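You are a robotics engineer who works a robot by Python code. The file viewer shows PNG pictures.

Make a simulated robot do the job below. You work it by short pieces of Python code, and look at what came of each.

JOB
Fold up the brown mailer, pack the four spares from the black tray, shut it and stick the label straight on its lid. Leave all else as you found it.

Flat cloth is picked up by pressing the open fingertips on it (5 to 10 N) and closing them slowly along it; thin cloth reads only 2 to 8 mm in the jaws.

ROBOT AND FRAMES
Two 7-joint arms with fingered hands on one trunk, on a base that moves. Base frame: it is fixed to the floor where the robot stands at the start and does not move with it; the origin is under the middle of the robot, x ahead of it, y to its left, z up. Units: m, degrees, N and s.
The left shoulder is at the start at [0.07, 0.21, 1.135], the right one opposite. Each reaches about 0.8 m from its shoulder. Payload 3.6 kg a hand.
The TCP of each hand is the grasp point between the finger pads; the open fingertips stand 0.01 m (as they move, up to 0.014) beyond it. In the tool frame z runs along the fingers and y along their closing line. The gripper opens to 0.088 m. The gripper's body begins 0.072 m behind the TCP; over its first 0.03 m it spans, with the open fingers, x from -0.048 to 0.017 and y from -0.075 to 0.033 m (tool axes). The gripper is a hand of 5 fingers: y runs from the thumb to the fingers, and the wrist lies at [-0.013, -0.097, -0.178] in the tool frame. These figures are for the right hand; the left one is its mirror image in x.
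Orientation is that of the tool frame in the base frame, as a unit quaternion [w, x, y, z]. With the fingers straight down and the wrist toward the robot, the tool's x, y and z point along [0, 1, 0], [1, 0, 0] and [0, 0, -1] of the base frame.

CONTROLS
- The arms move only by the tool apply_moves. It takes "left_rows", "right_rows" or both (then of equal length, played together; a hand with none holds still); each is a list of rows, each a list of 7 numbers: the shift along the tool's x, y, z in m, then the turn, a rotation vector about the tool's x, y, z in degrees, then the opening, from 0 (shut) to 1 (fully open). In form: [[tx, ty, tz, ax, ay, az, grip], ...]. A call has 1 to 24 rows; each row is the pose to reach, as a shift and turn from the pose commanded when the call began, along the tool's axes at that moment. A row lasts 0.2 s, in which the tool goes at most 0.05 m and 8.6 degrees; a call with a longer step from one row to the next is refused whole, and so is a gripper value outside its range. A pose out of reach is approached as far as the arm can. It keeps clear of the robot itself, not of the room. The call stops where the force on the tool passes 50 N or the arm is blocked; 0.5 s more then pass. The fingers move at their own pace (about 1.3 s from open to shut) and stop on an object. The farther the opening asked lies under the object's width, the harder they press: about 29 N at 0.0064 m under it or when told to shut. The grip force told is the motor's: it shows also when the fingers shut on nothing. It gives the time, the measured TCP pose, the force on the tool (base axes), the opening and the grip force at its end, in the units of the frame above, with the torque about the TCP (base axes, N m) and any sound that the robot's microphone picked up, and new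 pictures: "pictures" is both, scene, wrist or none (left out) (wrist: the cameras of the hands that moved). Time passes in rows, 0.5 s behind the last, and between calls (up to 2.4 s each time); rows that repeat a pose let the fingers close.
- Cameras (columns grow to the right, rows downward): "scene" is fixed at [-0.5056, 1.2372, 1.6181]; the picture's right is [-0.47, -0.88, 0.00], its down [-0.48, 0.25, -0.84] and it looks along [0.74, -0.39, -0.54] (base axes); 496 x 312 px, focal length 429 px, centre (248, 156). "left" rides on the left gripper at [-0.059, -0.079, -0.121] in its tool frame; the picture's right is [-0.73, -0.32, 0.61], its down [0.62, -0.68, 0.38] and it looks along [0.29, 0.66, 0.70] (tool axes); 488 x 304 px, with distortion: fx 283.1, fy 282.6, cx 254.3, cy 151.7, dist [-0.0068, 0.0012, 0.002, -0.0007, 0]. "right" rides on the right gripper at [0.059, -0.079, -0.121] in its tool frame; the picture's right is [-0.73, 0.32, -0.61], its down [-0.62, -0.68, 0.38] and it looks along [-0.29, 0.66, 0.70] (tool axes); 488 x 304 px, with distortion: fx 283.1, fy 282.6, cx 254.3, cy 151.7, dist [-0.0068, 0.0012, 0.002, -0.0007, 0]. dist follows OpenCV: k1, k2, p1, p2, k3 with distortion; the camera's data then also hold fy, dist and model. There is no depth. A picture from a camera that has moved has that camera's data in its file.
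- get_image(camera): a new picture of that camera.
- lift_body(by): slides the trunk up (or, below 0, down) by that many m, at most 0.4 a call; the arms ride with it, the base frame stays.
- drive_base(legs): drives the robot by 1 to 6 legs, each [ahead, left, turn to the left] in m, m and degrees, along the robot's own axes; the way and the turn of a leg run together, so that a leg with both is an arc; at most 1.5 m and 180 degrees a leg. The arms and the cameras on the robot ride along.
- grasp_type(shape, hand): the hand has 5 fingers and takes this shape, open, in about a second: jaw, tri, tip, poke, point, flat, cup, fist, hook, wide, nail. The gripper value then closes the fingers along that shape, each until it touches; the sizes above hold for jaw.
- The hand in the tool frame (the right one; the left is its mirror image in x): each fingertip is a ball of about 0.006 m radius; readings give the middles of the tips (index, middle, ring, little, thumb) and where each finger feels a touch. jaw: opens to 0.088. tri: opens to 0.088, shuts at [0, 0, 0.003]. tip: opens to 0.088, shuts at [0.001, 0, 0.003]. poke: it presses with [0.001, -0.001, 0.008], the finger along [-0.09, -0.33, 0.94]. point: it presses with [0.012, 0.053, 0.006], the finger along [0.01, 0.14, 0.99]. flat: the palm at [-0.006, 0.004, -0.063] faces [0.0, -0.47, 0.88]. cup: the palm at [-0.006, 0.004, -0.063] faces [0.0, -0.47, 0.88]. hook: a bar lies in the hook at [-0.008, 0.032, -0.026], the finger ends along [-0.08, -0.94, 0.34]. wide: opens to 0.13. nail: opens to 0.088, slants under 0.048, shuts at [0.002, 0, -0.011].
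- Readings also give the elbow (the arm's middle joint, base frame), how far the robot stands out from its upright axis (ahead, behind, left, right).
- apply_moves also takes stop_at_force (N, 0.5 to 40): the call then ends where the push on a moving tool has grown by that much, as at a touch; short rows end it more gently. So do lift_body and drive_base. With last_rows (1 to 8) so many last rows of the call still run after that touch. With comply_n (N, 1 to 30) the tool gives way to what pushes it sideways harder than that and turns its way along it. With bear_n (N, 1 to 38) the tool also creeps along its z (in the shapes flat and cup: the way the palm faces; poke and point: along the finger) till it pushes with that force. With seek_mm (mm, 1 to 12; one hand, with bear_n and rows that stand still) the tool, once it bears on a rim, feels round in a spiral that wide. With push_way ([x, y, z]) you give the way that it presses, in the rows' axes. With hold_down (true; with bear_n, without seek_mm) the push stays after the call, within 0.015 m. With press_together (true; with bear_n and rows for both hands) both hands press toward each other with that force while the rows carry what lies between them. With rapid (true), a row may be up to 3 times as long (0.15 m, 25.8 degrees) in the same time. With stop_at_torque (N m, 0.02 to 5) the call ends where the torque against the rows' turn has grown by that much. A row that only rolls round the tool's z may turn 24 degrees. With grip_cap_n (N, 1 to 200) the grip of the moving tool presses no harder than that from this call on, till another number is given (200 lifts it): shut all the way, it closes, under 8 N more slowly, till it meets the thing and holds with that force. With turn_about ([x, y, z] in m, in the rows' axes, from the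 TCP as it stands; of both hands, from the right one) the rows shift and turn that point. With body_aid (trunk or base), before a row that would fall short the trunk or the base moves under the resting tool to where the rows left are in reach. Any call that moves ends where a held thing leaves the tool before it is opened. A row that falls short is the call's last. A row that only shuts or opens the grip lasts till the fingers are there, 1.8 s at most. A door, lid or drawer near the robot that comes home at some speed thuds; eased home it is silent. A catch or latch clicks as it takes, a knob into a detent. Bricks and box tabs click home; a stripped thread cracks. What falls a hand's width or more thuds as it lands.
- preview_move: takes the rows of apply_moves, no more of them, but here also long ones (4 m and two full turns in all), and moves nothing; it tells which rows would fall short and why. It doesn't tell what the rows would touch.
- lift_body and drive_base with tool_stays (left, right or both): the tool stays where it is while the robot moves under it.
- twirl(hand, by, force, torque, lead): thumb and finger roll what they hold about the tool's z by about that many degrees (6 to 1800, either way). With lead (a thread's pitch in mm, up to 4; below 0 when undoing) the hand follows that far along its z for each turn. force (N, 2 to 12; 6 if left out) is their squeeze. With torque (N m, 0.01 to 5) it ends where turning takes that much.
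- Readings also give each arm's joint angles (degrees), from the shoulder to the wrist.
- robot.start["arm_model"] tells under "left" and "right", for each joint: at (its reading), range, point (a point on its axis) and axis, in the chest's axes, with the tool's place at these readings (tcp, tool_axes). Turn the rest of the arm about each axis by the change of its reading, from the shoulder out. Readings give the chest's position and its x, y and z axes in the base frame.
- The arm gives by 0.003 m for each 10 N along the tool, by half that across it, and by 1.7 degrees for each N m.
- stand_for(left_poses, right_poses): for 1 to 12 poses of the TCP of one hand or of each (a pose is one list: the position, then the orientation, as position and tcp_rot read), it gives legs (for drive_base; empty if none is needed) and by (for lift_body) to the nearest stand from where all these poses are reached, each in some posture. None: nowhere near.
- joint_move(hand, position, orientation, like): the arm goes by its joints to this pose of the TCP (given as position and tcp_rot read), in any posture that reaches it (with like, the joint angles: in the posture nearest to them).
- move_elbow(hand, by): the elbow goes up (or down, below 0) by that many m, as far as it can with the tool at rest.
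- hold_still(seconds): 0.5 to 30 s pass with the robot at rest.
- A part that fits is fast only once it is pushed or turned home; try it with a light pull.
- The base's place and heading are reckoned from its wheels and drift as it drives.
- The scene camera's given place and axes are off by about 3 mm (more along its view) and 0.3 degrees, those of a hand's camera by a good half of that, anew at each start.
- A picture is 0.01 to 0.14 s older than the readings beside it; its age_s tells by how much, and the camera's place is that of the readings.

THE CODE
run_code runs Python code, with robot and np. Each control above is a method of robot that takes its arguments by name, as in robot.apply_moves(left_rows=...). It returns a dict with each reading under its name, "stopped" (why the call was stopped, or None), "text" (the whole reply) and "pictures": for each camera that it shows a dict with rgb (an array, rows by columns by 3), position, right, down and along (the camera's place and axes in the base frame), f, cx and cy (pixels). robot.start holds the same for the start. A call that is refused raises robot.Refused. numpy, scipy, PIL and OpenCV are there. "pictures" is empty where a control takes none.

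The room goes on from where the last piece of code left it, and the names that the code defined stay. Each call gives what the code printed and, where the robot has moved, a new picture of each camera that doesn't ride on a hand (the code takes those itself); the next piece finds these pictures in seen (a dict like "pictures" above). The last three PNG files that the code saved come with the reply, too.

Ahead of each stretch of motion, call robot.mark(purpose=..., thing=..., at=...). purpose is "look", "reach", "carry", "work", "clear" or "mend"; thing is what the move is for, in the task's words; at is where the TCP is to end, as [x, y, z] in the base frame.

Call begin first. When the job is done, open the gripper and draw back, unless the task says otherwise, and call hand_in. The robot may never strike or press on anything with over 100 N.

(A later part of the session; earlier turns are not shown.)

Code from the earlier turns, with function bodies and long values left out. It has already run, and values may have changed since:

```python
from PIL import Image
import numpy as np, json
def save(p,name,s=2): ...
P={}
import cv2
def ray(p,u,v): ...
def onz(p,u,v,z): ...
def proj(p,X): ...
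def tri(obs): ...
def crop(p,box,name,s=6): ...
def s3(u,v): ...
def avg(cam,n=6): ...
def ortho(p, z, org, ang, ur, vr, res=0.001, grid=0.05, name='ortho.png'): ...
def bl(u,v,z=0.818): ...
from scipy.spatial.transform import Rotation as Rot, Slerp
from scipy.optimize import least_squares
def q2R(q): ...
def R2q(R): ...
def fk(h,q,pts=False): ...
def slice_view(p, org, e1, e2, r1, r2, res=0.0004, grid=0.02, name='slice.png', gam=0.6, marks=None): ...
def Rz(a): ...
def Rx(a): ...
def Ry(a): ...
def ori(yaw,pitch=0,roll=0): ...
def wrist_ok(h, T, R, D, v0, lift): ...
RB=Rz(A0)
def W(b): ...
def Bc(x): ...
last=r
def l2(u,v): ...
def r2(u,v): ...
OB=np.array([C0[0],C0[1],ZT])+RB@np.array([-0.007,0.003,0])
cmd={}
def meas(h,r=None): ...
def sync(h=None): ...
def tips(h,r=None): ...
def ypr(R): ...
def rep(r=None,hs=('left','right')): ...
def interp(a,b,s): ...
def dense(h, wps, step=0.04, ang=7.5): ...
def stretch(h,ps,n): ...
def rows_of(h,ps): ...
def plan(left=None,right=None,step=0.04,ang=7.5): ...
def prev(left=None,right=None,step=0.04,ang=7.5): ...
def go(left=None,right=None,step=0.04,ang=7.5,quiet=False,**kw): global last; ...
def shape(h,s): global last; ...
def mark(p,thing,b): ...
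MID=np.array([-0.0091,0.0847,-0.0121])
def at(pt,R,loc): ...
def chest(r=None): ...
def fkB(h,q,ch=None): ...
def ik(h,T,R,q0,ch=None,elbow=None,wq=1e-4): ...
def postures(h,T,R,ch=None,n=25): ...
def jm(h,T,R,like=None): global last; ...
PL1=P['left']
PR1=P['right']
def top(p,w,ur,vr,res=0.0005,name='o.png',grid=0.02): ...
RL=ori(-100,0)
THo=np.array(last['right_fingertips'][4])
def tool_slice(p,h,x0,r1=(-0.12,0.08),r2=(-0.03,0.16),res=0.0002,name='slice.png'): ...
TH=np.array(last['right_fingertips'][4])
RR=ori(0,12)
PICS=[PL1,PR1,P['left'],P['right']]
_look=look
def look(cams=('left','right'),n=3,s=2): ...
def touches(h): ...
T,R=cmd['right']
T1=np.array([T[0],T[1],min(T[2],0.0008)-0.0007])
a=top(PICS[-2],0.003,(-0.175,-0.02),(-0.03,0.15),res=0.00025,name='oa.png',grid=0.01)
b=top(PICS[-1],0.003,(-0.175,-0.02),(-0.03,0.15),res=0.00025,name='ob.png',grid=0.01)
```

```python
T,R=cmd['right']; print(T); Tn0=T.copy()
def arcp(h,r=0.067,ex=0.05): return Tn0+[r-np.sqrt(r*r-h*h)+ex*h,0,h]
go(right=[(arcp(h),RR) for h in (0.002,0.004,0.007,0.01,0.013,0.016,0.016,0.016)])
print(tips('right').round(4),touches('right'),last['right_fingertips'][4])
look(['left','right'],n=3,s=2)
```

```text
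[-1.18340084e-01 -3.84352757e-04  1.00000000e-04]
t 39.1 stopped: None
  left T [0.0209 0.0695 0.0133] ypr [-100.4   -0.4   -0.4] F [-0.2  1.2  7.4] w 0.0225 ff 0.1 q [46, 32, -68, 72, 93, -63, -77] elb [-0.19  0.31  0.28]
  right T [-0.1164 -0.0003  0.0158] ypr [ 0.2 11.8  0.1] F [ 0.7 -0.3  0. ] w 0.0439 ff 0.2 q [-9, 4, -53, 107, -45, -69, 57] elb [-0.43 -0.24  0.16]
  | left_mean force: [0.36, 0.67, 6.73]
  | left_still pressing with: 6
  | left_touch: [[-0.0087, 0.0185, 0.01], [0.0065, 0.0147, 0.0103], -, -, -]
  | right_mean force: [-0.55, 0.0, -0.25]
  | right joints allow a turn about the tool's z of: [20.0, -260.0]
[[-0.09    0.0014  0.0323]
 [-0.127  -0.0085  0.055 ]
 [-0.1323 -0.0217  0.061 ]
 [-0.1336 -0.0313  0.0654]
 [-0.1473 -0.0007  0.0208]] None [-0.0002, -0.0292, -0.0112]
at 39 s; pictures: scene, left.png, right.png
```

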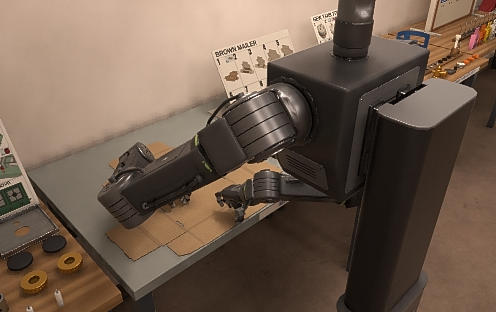

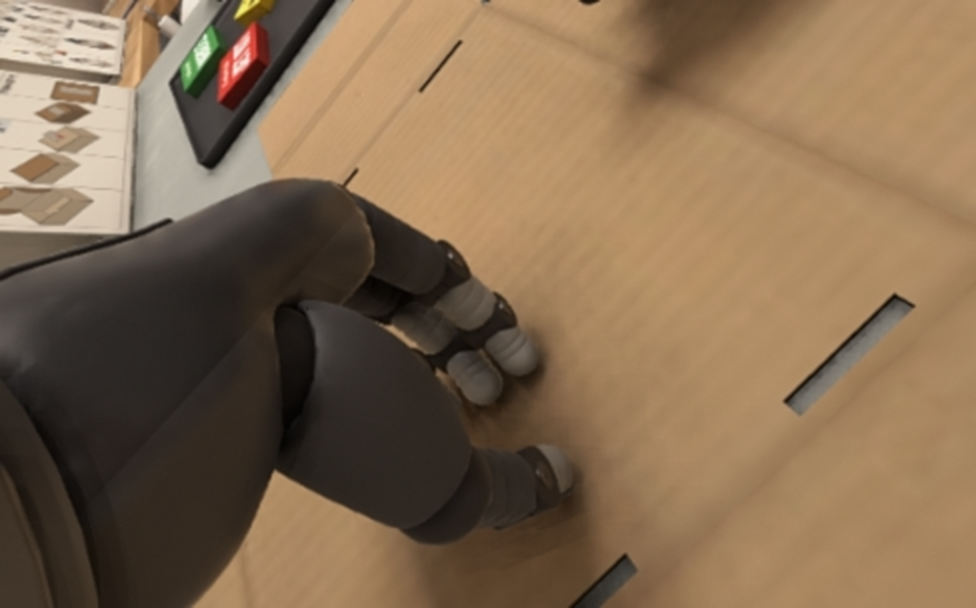

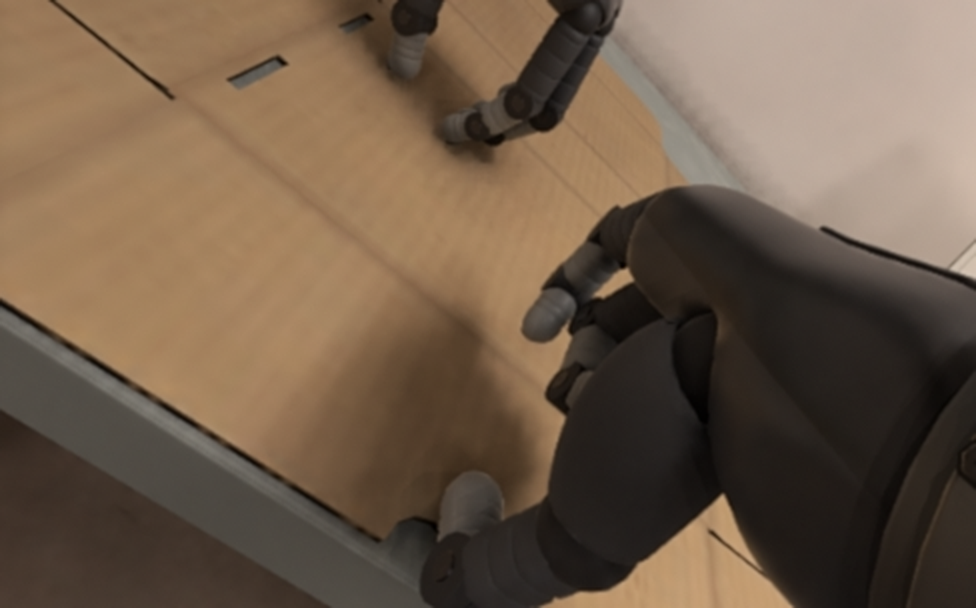

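```python
TL=cmd['left'][0]
mark('work','base of the brown mailer',TL)
go(left=[(TL,RL)]*4,bear_n=14,hold_down=True,quiet=True)
RR=ori(0,10)
mark('mend','front wall of the brown mailer',at((-0.163,-0.03,0.0065),RR,THo))
go(right=[(at((-0.170,-0.02,0.018),RR,THo),RR,1.0),(at((-0.171,-0.03,0.0066),RR,THo),RR,1.0,0.005),(at((-0.171,-0.03,0.0066),RR,THo),RR,1.0)])
print(tips('right').round(4),touches('right'),last['right_fingertips'][4])
look(['right'],n=3,s=3)
top(P['right'],0.003,(-0.18,-0.02),(-0.08,0.15),res=0.00025,name='ob.png',grid=0.01);
```

```text
t 42.2 stopped: None
  left T [0.0214 0.0703 0.0128] ypr [-99.8  -0.4  -0.2] F [ 0.9  0.3 12.1] w 0.0236 ff 0.0 q [46, 32, -68, 72, 93, -62, -77] elb [-0.18  0.31  0.28]
  right T [-0.1277 -0.0393  0.0194] ypr [ 0.2 10.2 -0. ] F [-0.8 -0.2  0.3] w 0.0783 ff 0.1 q [-12, 10, -51, 114, -41, -68, 55] elb [-0.44 -0.28  0.16]
  | left_still pressing with: 14
  | left_touch: [[-0.0093, 0.0183, 0.0098], -, -, -, [-0.0039, -0.0197, 0.0101]]
  | right joints allow a turn about the tool's z of: [30.0, -290.0]
[[-0.0814 -0.0395  0.0251]
 [-0.1372 -0.0475  0.0589]
 [-0.1423 -0.0606  0.065 ]
 [-0.1435 -0.0702  0.0695]
 [-0.1778 -0.0397  0.01  ]] None [-0.0002, -0.051, 0.0004]
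at 42 s; pictures: scene, right.png, ob.png
```

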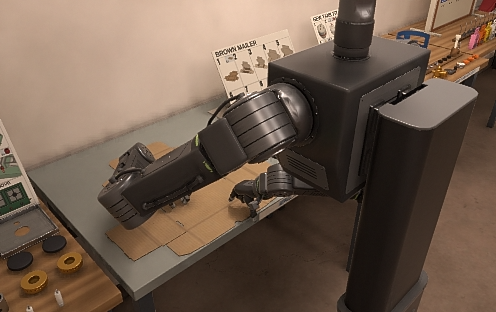

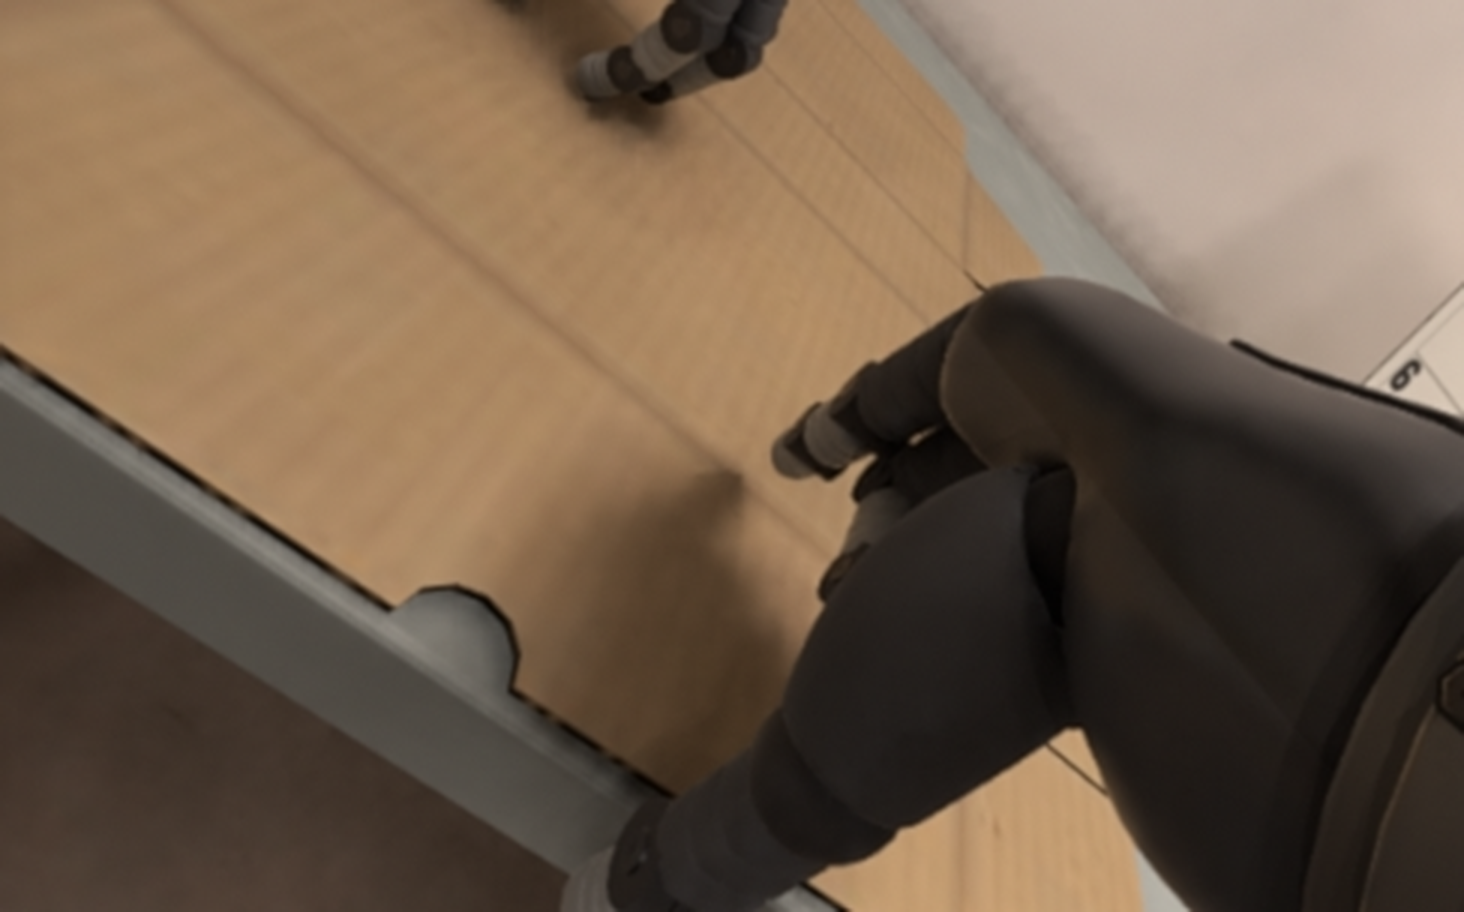

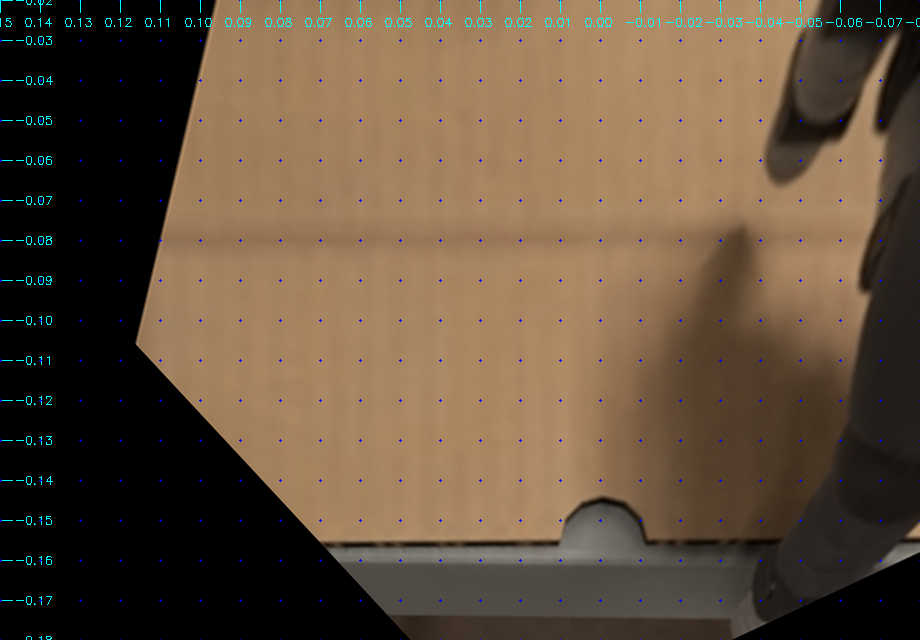

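```python
TH=np.array(last['right_fingertips'][4])
go(right=[(at((-0.167,-0.04,0.0063),RR,TH),RR,None,0.005),(at((-0.152,-0.04,0.0063),RR,TH),RR,None,0.0015)],stop_at_force=2.5)
T,R=meas('right'); tc=touches('right')
print(tips('right').round(4)[4],tc,last['right_fingertips'][4], None if not tc or not tc[4] else T+R@np.array(tc[4]))
```

```text
t 47.6 stopped: stopped in row 13 (right hand): the force on the tool changed by as much as was asked; the commanded pose now lies on the row's line, as far along as the tool got
  left T [0.0209 0.0698 0.0128] ypr [-99.7  -0.3   0. ] F [-1.2  0.7 13.4] w 0.0232 ff 0.0 q [46, 32, -68, 72, 93, -62, -76] elb [-0.19  0.31  0.28]
  right T [-0.1038 -0.0396  0.0173] ypr [ 0.2 10.   0. ] F [-1.   0.4  3.2] w 0.0802 ff 0.1 q [-9, 9, -49, 112, -37, -69, 53] elb [-0.42 -0.27  0.16]
  | left_still pressing with: 14
  | left_touch: [[-0.0086, 0.0186, 0.0102], -, -, -, [-0.003, -0.0194, 0.0099]]
  | right_touch: [-, -, -, -, [0.0004, -0.0506, 0.0059]]
  | right joints allow a turn about the tool's z of: [30.0, -300.0]
  | stopped in row 13 (right hand): the force on the tool changed by as much as was asked; the commanded pose now lies on the row's line, as far along as the tool got
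[-0.1524 -0.0394  0.0074] [None, None, None, None, [0.0004, -0.0506, 0.0059]] [0.0004, -0.0496, 0.0013] [-0.1526125  -0.03939052  0.00269883]
at 48 s; pictures: scene
```

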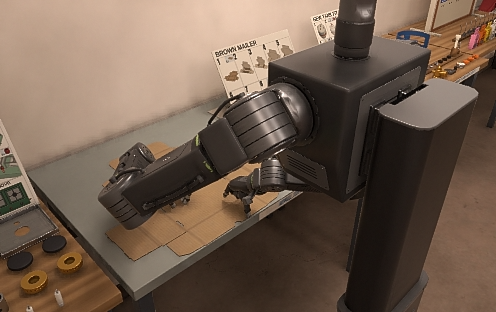

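```python
mark('reach','brown mailer',at((-0.09,-0.015,0.008),RR,TH))
go(right=[(at((-0.148,-0.038,0.016),RR,TH),RR),(at((-0.095,-0.015,0.016),RR,TH),RR,None,0.025),(at((-0.09,-0.015,0.008),RR,TH),RR)],quiet=True)
TL=cmd['left'][0]; TR=cmd['right'][0]; D=np.array([-0.05,0,0])
mark('work','brown mailer',TR+D)
go(left=[(TL,RL)]*4+[(TL+D,RL,None,0.006),(TL+D,RL)],right=[(TR,RR)]*4+[(TR+D,RR,None,0.006),(TR+D,RR)],bear_n=5)
look(['right'],n=3,s=2)
top(P['right'],0.003,(-0.24,-0.02),(-0.08,0.18),res=0.0003,name='ob.png',grid=0.02);
```

```text
t 52.6 stopped: None
  left T [-0.0281  0.069   0.0126] ypr [-99.7  -0.    0. ] F [2.7 0.3 4.2] w 0.0242 ff 0.1 q [41, 39, -68, 86, 89, -58, -69] elb [-0.22  0.34  0.28]
  right T [-0.0888 -0.0167  0.0176] ypr [ 0.2  9.5 -0.1] F [ 3.5 -1.   9.3] w 0.0809 ff 0.1 q [-7, 4, -49, 107, -38, -69, 52] elb [-0.41 -0.25  0.16]
  | left_touch: [[-0.0079, 0.0192, 0.0104], -, -, -, [-0.0035, -0.0211, 0.0099]]
  | right_touch: [-, -, -, -, [-0.003, -0.0543, 0.005]]
  | left joints allow a turn about the tool's z of: [140.0, -120.0]
  | right joints allow a turn about the tool's z of: [20.0, -290.0]
at 53 s; pictures: scene, right.png, ob.png
```

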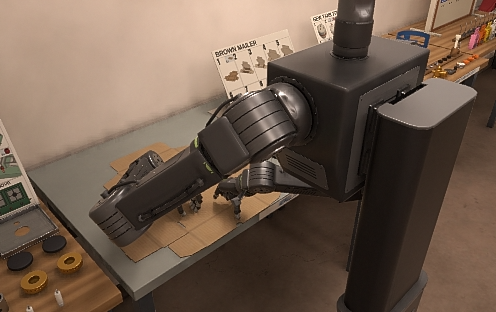

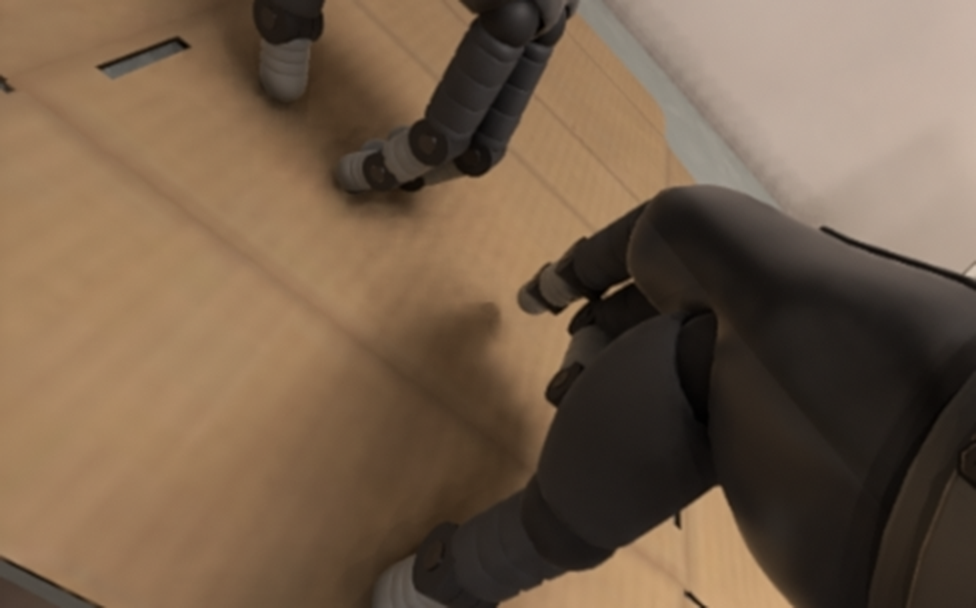

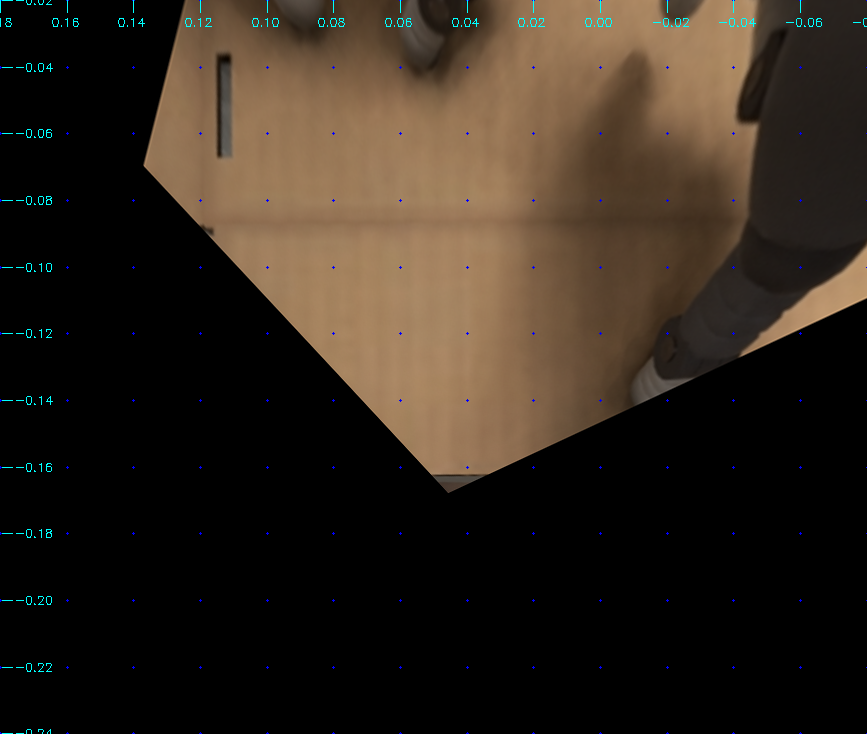

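```python
TL=cmd['left'][0]; RR=ori(10,14)
mark('mend','brown mailer',at((-0.06,-0.012,0.008),RR,MID))
go(left=[((-0.026,0.075,0.024),RL)],right=[(at((-0.06,-0.012,0.05),RR,MID)+[0,0,0.015],RR)],quiet=True)
shape('right','flat')
TR=at((-0.06,-0.012,0.009),RR,MID)
go(right=[(TR,RR,None,0.02)],quiet=True)
D=np.array([-0.046,0,0])
mark('work','brown mailer',TR+D)
down=(RR.T@np.array([0,0,-1.])).tolist()
go(right=[(TR,RR)]*5+[(TR+D,RR,None,0.006),(TR+D,RR)],bear_n=4,push_way=down)
print(tips('right').round(4))
look(n=3,s=2)
top(P['right'],0.003,(-0.24,-0.02),(-0.08,0.18),res=0.0003,name='ob.png',grid=0.02);
```

```text
right flat [[0.0102, 0.0801, -0.0187], [-0.0089, 0.0884, -0.0141], [-0.0272, 0.0775, -0.0148], [-0.0451, 0.055, -0.0226], [0.04, 0.0439, -0.0362]]
t 59.6 stopped: None
  left T [-0.0273  0.0747  0.0219] ypr [-100.3   -0.2    0. ] F [0.5 0.6 0.5] w 0.0234 ff 0.0 q [41, 40, -68, 88, 90, -60, -69] elb [-0.21  0.35  0.28]
  right T [-0.187  -0.0164 -0.0332] ypr [ 9.9 15.3  0. ] F [1.3 0.1 5.5] w 0.0 ff 0.1 q [-19, 13, -56, 105, -55, -53, 65] elb [-0.47 -0.3   0.17]
  | right_touch: [[0.0098, 0.0809, -0.0156], [-0.0092, 0.089, -0.0142], [-0.0278, 0.0816, -0.0153], -, -]
  | right joints allow a turn about the tool's z of: [40.0, -230.0]
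[[-0.1165  0.0054  0.0084]
 [-0.1032 -0.0114  0.0082]
 [-0.1094 -0.0319  0.0087]
 [-0.1264 -0.0516  0.0122]
 [-0.1585  0.0233  0.0182]]
at 60 s; pictures: scene, left.png, right.png, ob.png
```

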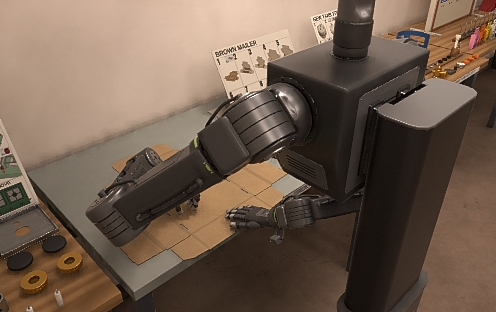

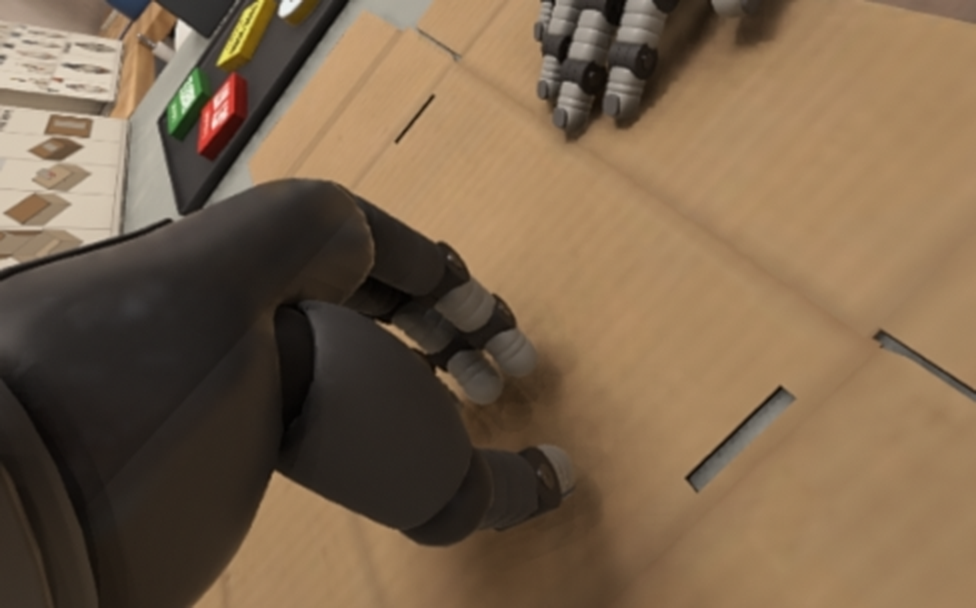

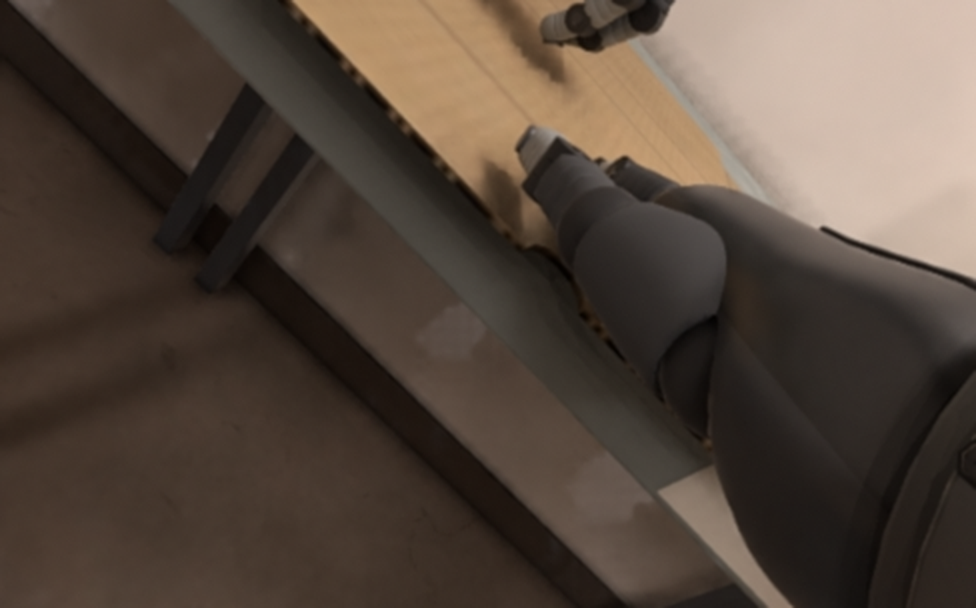

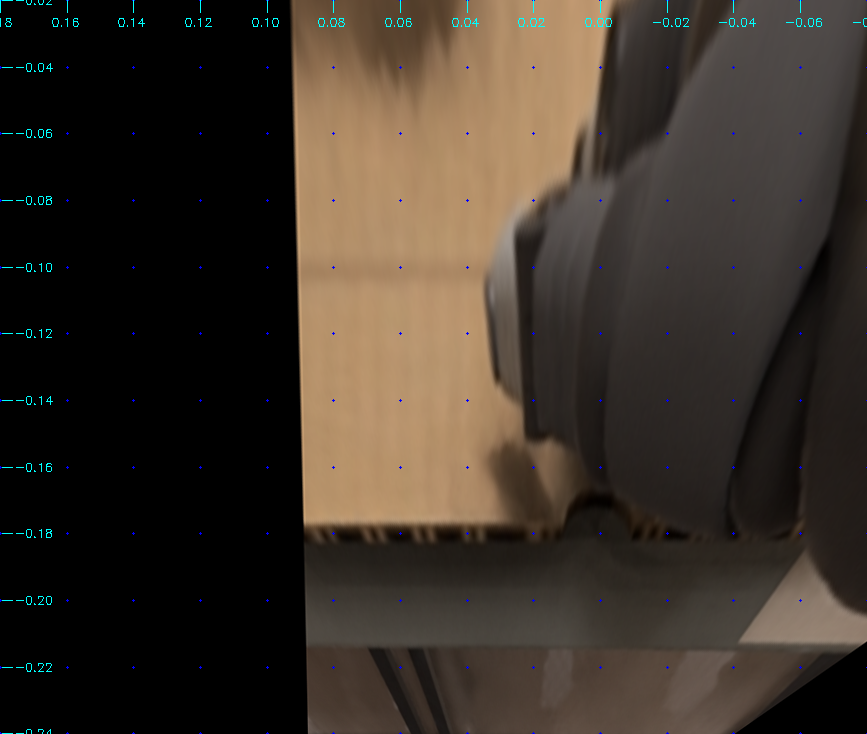

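```python
top(P['left'],0.003,(-0.19,0.1),(-0.2,0.14),res=0.0004,name='oL.png',grid=0.02);
MID=np.array([-0.009,0.087,-0.0135]); RR=ori(10,12)
mark('reach','front wall of the brown mailer',at((-0.168,-0.035,-0.016),RR,MID))
Rw=[(at((-0.115,-0.015,0.02),RR,MID),RR),(at((-0.193,-0.035,0.018),RR,MID),RR),(at((-0.195,-0.035,-0.014),RR,MID),RR),(at((-0.170,-0.035,-0.014),RR,MID),RR,None,0.013)]
prev(None,Rw)
go(left=[((0.002,0.072,0.022),RL)],right=Rw)
T=np.array([0.002,0.072,0.013]); mark('work','base of the brown mailer',T)
go(left=[(T,RL,None,0.005),(T,RL),(T,RL),(T,RL)],bear_n=10,hold_down=True)
print(tips('right').round(4))
look()
```

```text
7 rows; every row is in reach
right fingertips at the last pose, as now bent (base frame): [[0.28, 0.818, 0.811], [0.297, 0.806, 0.81], [0.297, 0.784, 0.811], [0.288, 0.76, 0.817], [0.236, 0.823, 0.823]]
t 61.7 stopped: None
  left T [0.001  0.0737 0.0236] ypr [-100.1   -0.2    0. ] F [ 0.2 -0.1  0.3] w 0.0234 ff 0.0 q [44, 36, -67, 80, 91, -62, -73] elb [-0.2   0.33  0.28]
  right T [-0.2512 -0.038  -0.044 ] ypr [10.  11.4 -0.3] F [0.1 0.1 0.9] w 0.0807 ff 0.0 q [-27, 18, -57, 109, -59, -54, 69] elb [-0.51 -0.32  0.19]
  | left joints allow a turn about the tool's z of: [120.0, -130.0]
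  | right joints allow a turn about the tool's z of: [30.0, -230.0]
t 63.4 stopped: None
  left T [0.0007 0.0723 0.014 ] ypr [-100.3   -0.2    0. ] F [-1.5  2.  13.6] w 0.0205 ff 0.1 q [43, 35, -67, 78, 91, -61, -74] elb [-0.2   0.33  0.28]
  right T [-0.2526 -0.0387 -0.0432] ypr [10.  11.4 -0.3] F [-0.6  0.2  0.5] w 0.0807 ff 0.0 q [-27, 18, -57, 109, -59, -54, 69] elb [-0.51 -0.32  0.19]
  | left_mean force: [-0.91, 0.65, 14.5]
  | left_still pressing with: 10
  | left_touch: [[-0.0086, 0.0179, 0.0093], [0.0061, 0.0158, 0.0101], -, -, [-0.0025, -0.0205, 0.0102]]
  | right_mean force: [0.13, -0.19, -0.04]
  | left joints allow a turn about the tool's z of: [110.0, -140.0]
[[-0.1809 -0.0173 -0.0082]
 [-0.168  -0.0328 -0.01  ]
 [-0.1723 -0.0535 -0.0063]
 [-0.189  -0.0731 -0.0013]
 [-0.2209  0.0018  0.0056]]
at 63 s; pictures: scene, oL.png, left.png, right.png
```

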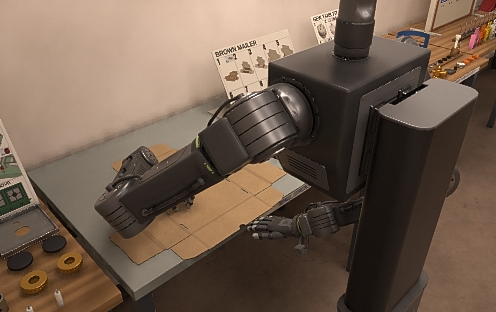

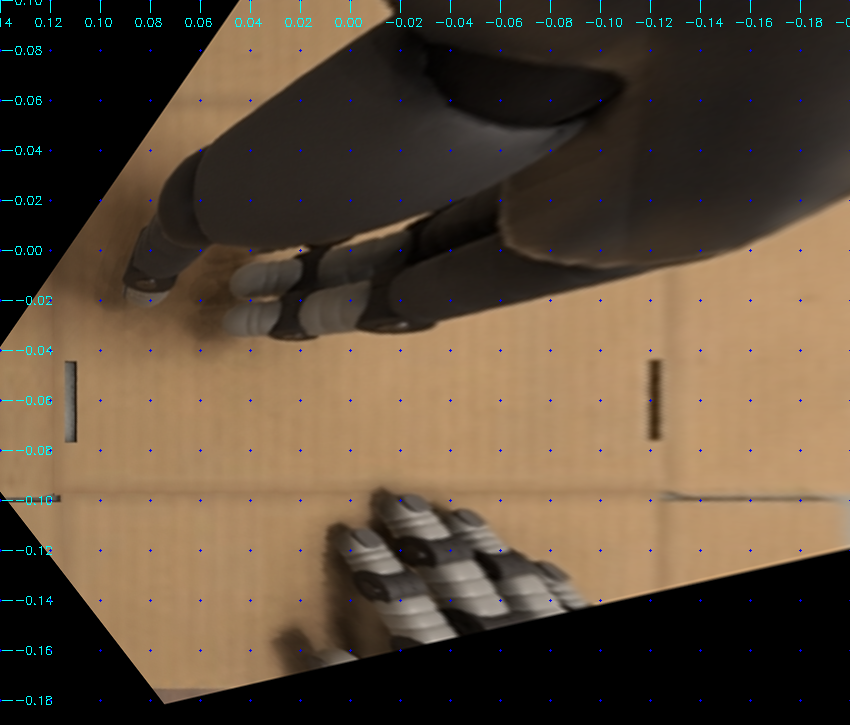

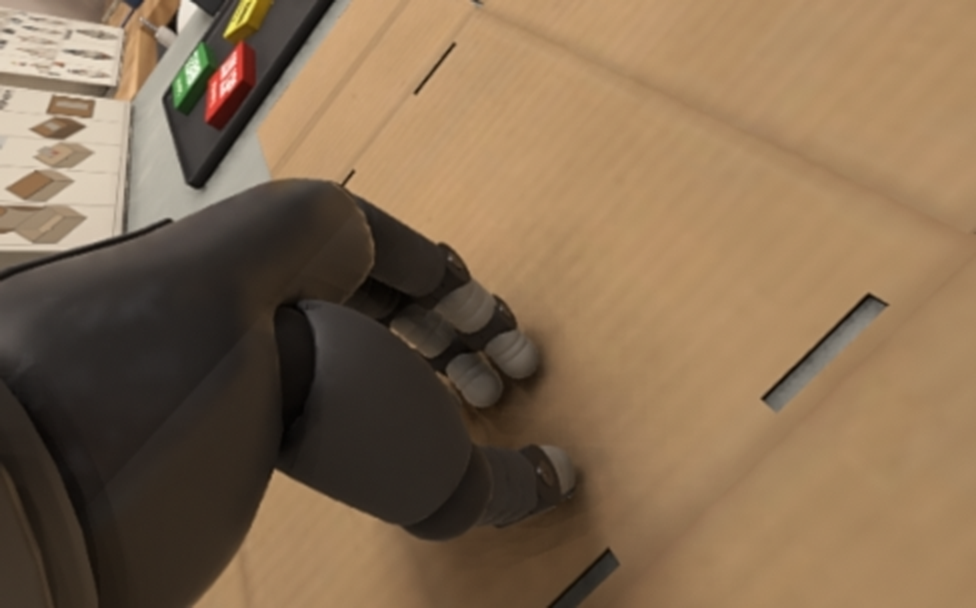

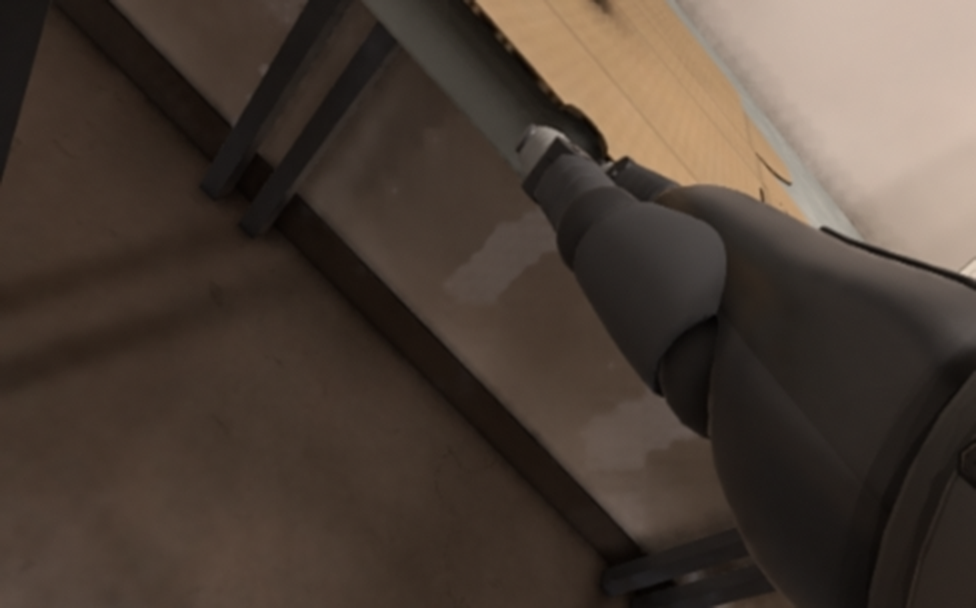

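```python
MID=np.array(last['right_fingertips'][1]); print(MID)
def fw(th,r=0.060,d=0.0085,v=-0.033,piv=(-0.098,0.002)):
    t=np.radians(th); return np.array([piv[0]-r*np.cos(t)-d*np.sin(t),v,piv[1]+r*np.sin(t)-d*np.cos(t)])
ths=[(4,0.069),(10,0.068),(20,0.065),(32,0.062),(45,0.06),(58,0.06),(71,0.06),(84,0.06),(97,0.06),(110,0.06),(110,0.06),(110,0.06),(110,0.06)]
Rw=[(at(fw(t,r),ori(10,12-t*0.08),MID),ori(10,12-t*0.08)) for t,r in ths]
mark('work','front wall of the brown mailer',Rw[-1][0])
prev(None,Rw); go(right=Rw); print(tips('right').round(4))
look(); PF110=P['left']
```

```text
[-0.009   0.0893 -0.0159]
13 rows; every row is in reach
right fingertips at the last pose, as now bent (base frame): [[0.359, 0.842, 0.883], [0.376, 0.83, 0.88], [0.378, 0.81, 0.883], [0.369, 0.786, 0.892], [0.318, 0.85, 0.902]]
t 66.7 stopped: None
  left T [0.0024 0.0721 0.0125] ypr [-100.1   -0.     0. ] F [ 2.  -1.5  8.7] w 0.0236 ff 0.1 q [43, 35, -67, 78, 91, -61, -74] elb [-0.2   0.33  0.27]
  right T [-0.1744 -0.0399  0.0386] ypr [10.2  2.3 -0.2] F [-3.1 -0.2 -1.2] w 0.0807 ff 0.0 q [-18, 11, -49, 124, -30, -73, 38] elb [-0.47 -0.28  0.17]
  | left_mean force: [2.65, 0.25, 9.9]
  | left_still pressing with: 10
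  | left_touch: [[-0.0086, 0.0189, 0.0097], -, -, -, [-0.0039, -0.0207, 0.0096]]
  | right_mean force: [-3.16, -2.27, -1.17]
  | right_touch: [-, [-0.0058, 0.0959, -0.0171], -, -, -]
  | right joints allow a turn about the tool's z of: [30.0, -300.0]
[[-0.0982 -0.0175  0.0614]
 [-0.0842 -0.0317  0.0595]
 [-0.0878 -0.0518  0.0628]
 [-0.1049 -0.073   0.071 ]
 [-0.1356  0.0019  0.0807]]
at 67 s; pictures: scene, left.png, right.png
```

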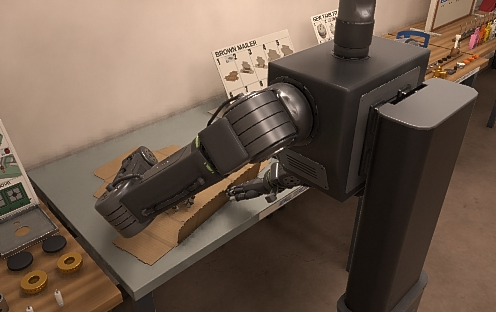

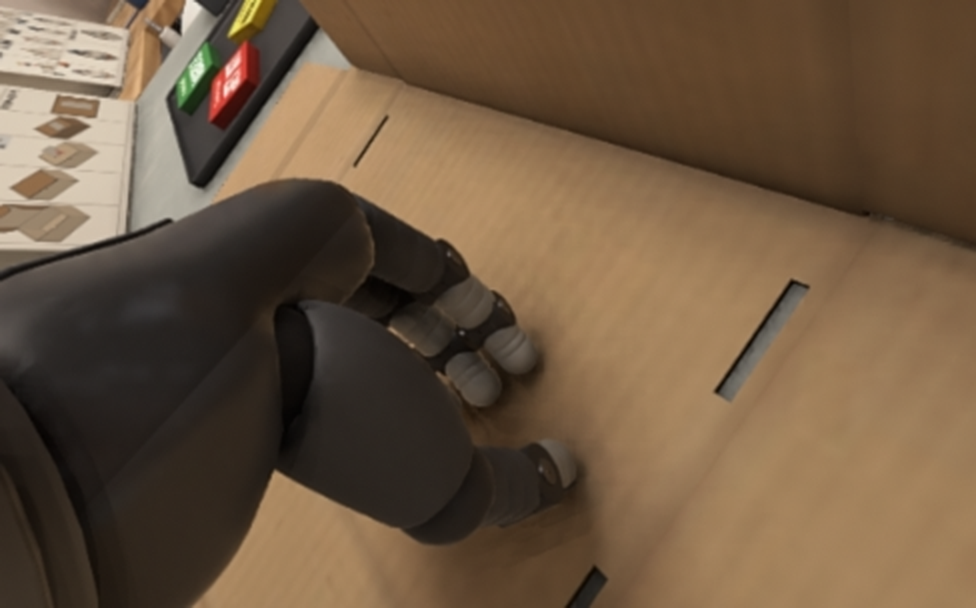

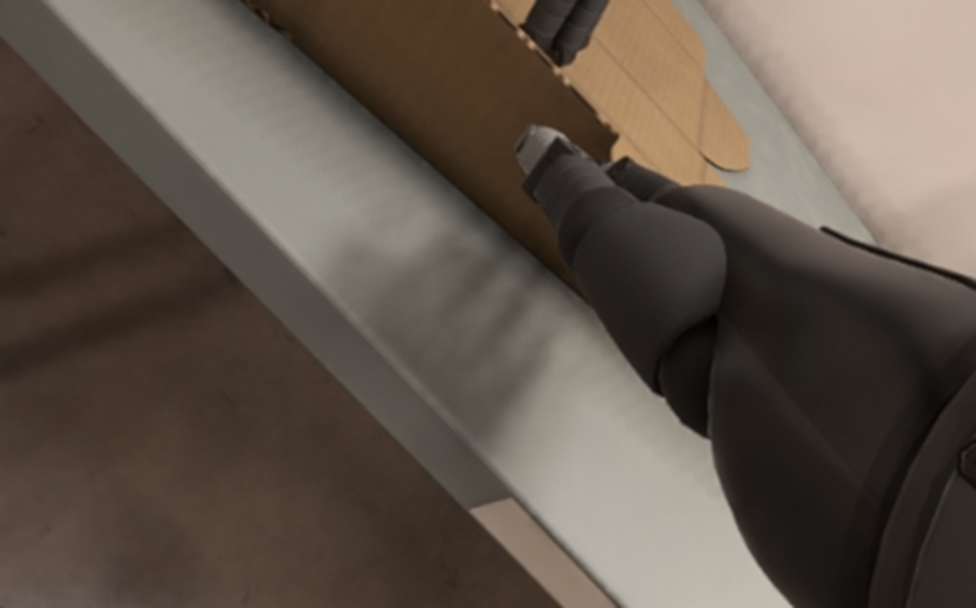

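```python
HW=0.003
def Hm(R=np.eye(3),t=(0,0,0)):
    M=np.eye(4);M[:3,:3]=R;M[:3,3]=t;return M
def hinge(p,ax,a):
    R=Rot.from_rotvec(np.array(ax,float)*np.radians(a)).as_matrix(); p=np.array(p,float); return Hm(R,p-R@p)
U1=0.0775;V1=0.1205;VW=0.1175;UF=0.155;UB=0.155;UL=0.3055;UT=0.377;VL=0.1115
def panels(s):
    g=lambda k:s.get(k,0.)
    B=Hm(Rz(g('yaw'))@Rx(g('roll'))@Ry(g('tilt')),(g('u'),g('v'),HW+g('w'))); o={}
    o['base']=(B,[(-U1,-V1),(-U1,V1),(U1,V1),(U1,-V1)])
    F=B@hinge((-U1,0,0),(0,1,0),g('front')); o['front']=(F,[(-U1,-VW),(-U1,VW),(-UF,VW),(-UF,0.0105),(-UF+0.0105,0),(-UF,-0.0105),(-UF,-VW)])
    K=B@hinge((U1,0,0),(0,-1,0),g('back')); o['back']=(K,[(U1,-VW),(U1,VW),(UB,VW),(UB,-VW)])
    Ld=K@hinge((UB,0,0),(0,-1,0),g('lid')); o['lid']=(Ld,[(UB,-VL),(UB,VL),(UL,VL),(UL,-VL)])
    Tk=Ld@hinge((UL,0,0),(0,-1,0),g('tuck')); o['tuck']=(Tk,[(UL,-0.106),(UL,0.106),(UT-0.014,0.106),(UT,0.092),(UT,-0.092),(UT-0.014,-0.106)])
    for n,k in (('L',1),('R',-1)):
        o['ef'+n]=(F@hinge((0,k*VW,0),(k,0,0),g('ef'+n)),[(-0.0795,k*VW),(-0.0795,k*0.187),(-0.083,k*0.191),(-0.138,k*0.191),(-0.1505,k*0.165),(-0.153,k*VW)])
        o['eb'+n]=(K@hinge((0,k*VW,0),(k,0,0),g('eb'+n)),[(0.0795,k*VW),(0.0795,k*0.187),(0.083,k*0.191),(0.138,k*0.191),(0.1505,k*0.165),(0.153,k*VW)])
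        O=B@hinge((0,k*V1,0),(k,0,0),g('o'+n)); o['o'+n]=(O,[(-0.078,k*V1),(0.078,k*V1),(0.078,k*0.1985),(-0.078,k*0.1985)])
        Sx=O@hinge((0,k*0.1985,0),(k,0,0),g('i'+n)/2); o['s'+n]=(Sx,[(-0.074,k*0.1985),(0.074,k*0.1985),(0.074,k*0.2055),(-0.074,k*0.2055)])
        I=Sx@hinge((0,k*0.2055,0),(k,0,0),g('i'+n)/2); o['i'+n]=(I,[(-0.074,k*0.2055),(0.074,k*0.2055),(0.072,k*0.2815),(-0.072,k*0.2815)])
        o['w'+n]=(Ld@hinge((0,k*VL,0),(k,0,0),g('w'+n)),[(0.157,k*VL),(0.165,k*0.133),(0.19,k*0.16),(0.221,k*0.1795),(0.277,k*0.1795),(0.298,k*VL)])
        for m,j in (('f',-1),('b',1)): o['slot'+m+n]=(B,[(j*0.025,k*0.1125),(j*0.057,k*0.1125),(j*0.057,k*0.117),(j*0.025,k*0.117)])
    return o
def pt(s,name,u,v,w=0.): return (panels(s)[name][0]@np.array([u,v,w,1.]))[:3]
def Wn(X): return OB+np.atleast_2d(X)@RB.T
def overlay(p,s,name='ov.png',k=3,only=None,gam=0.8,box=None,extra=None):
    im=cv2.resize(p['rgb'],None,fx=k,fy=k,interpolation=cv2.INTER_CUBIC); im=np.clip((im/255.)**gam*255,0,255).astype(np.uint8)
    polys=[(np.array([(M@np.array([a,b,0,1.]))[:3] for a,b in poly])) for n,(M,poly) in panels(s).items() if not only or n in only] if s else []
    for X in polys+(extra or []):
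        X=Wn(X)
        for i in range(len(X)):
            seg=X[i]+np.linspace(0,1,25)[:,None]*(X[(i+1)%len(X)]-X[i]); dp=(seg-p['position'])@p['along']
            uv=(proj(p,seg)+0.5)*k-0.5
            for j in range(24):
                if dp[j]>0.02 and dp[j+1]>0.02 and np.abs(uv[j:j+2]-[244*k,152*k]).max()<420*k: cv2.line(im,tuple(int(x) for x in uv[j].round()),tuple(int(x) for x in uv[j+1].round()),(0,255,255),1,cv2.LINE_AA)
    if box: im=im[box[1]*k:box[3]*k,box[0]*k:box[2]*k]
    Image.fromarray(im).save(name)
def px(u,v,k): return np.array([(u+0.5)/k-0.5,(v+0.5)/k-0.5])
def fit(s,keys,obs):
    # obs: (pic,(px),panel,(u,v)) point or (pic,px,panel,(u,v),(u2,v2)) line
    def f(x):
        t=dict(s); t.update({k:(xx*0.001 if k in 'uvw' else xx) for k,xx in zip(keys,x)}); pn=panels(t); e=[]
        for o in obs:
            p,uv,n=o[:3]; X=np.array([(pn[n][0]@np.array([q[0],q[1],q[2] if len(q)>2 else 0,1.]))[:3] for q in o[3:]])
            if len(X)==1: e+=list(proj(p,Wn(X))[0]-uv)
            else:
                oo,d=ray(p,*uv); A,B=Wn(X); nn=np.cross(A-oo,B-oo); e.append(d@nn/np.linalg.norm(nn)*p['f'])
        return np.array(e)
    r=least_squares(f,[s.get(k,0)*(1000 if k in 'uvw' else 1) for k in keys]); t=dict(s); t.update({k:round(float(xx*0.001 if k in 'uvw' else xx),4) for k,xx in zip(keys,r.x)})
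    print({k:t[k] for k in keys},'res',r.fun.round(1)); return t
BX=dict(u=-0.02,v=0,yaw=10,front=100)
pl=P['left'];pr=P['right'];sc=seen['scene']
BX=fit(BX,['u','v','yaw'],[(pl,px(800,283,2),'base',(-0.057,0.115)),(pl,px(724,396,2),'base',(-0.025,0.115)),(pl,px(387,117,2),'base',(-0.057,-0.115)),(pl,px(356,165,2),'base',(-0.025,-0.115)),(pl,px(599,571,2),'base',(0.025,0.115))])
BX=fit(BX,['front'],[(pr,px(525,35,2),'front',(-UF,-0.1,-0.003),(-UF,0.1,-0.003)),(pr,px(600,120,2),'front',(-UF,-0.1,-0.003),(-UF,0.1,-0.003))])
overlay(pl,BX,'a.png',2);overlay(pr,BX,'b.png',2);overlay(sc,BX,'c.png',5,box=(80,110,330,290))
```

```text
{'u': 0.0098, 'v': -0.0055, 'yaw': 11.2152} res [ 0.1 -0.4 -1.2  0.1  1.3 -0.5  0.   1.   0.8  0.2]
{'front': 75.9223} res [ 1. -1.]
at 67 s; pictures: a.png, b.png, c.png
```

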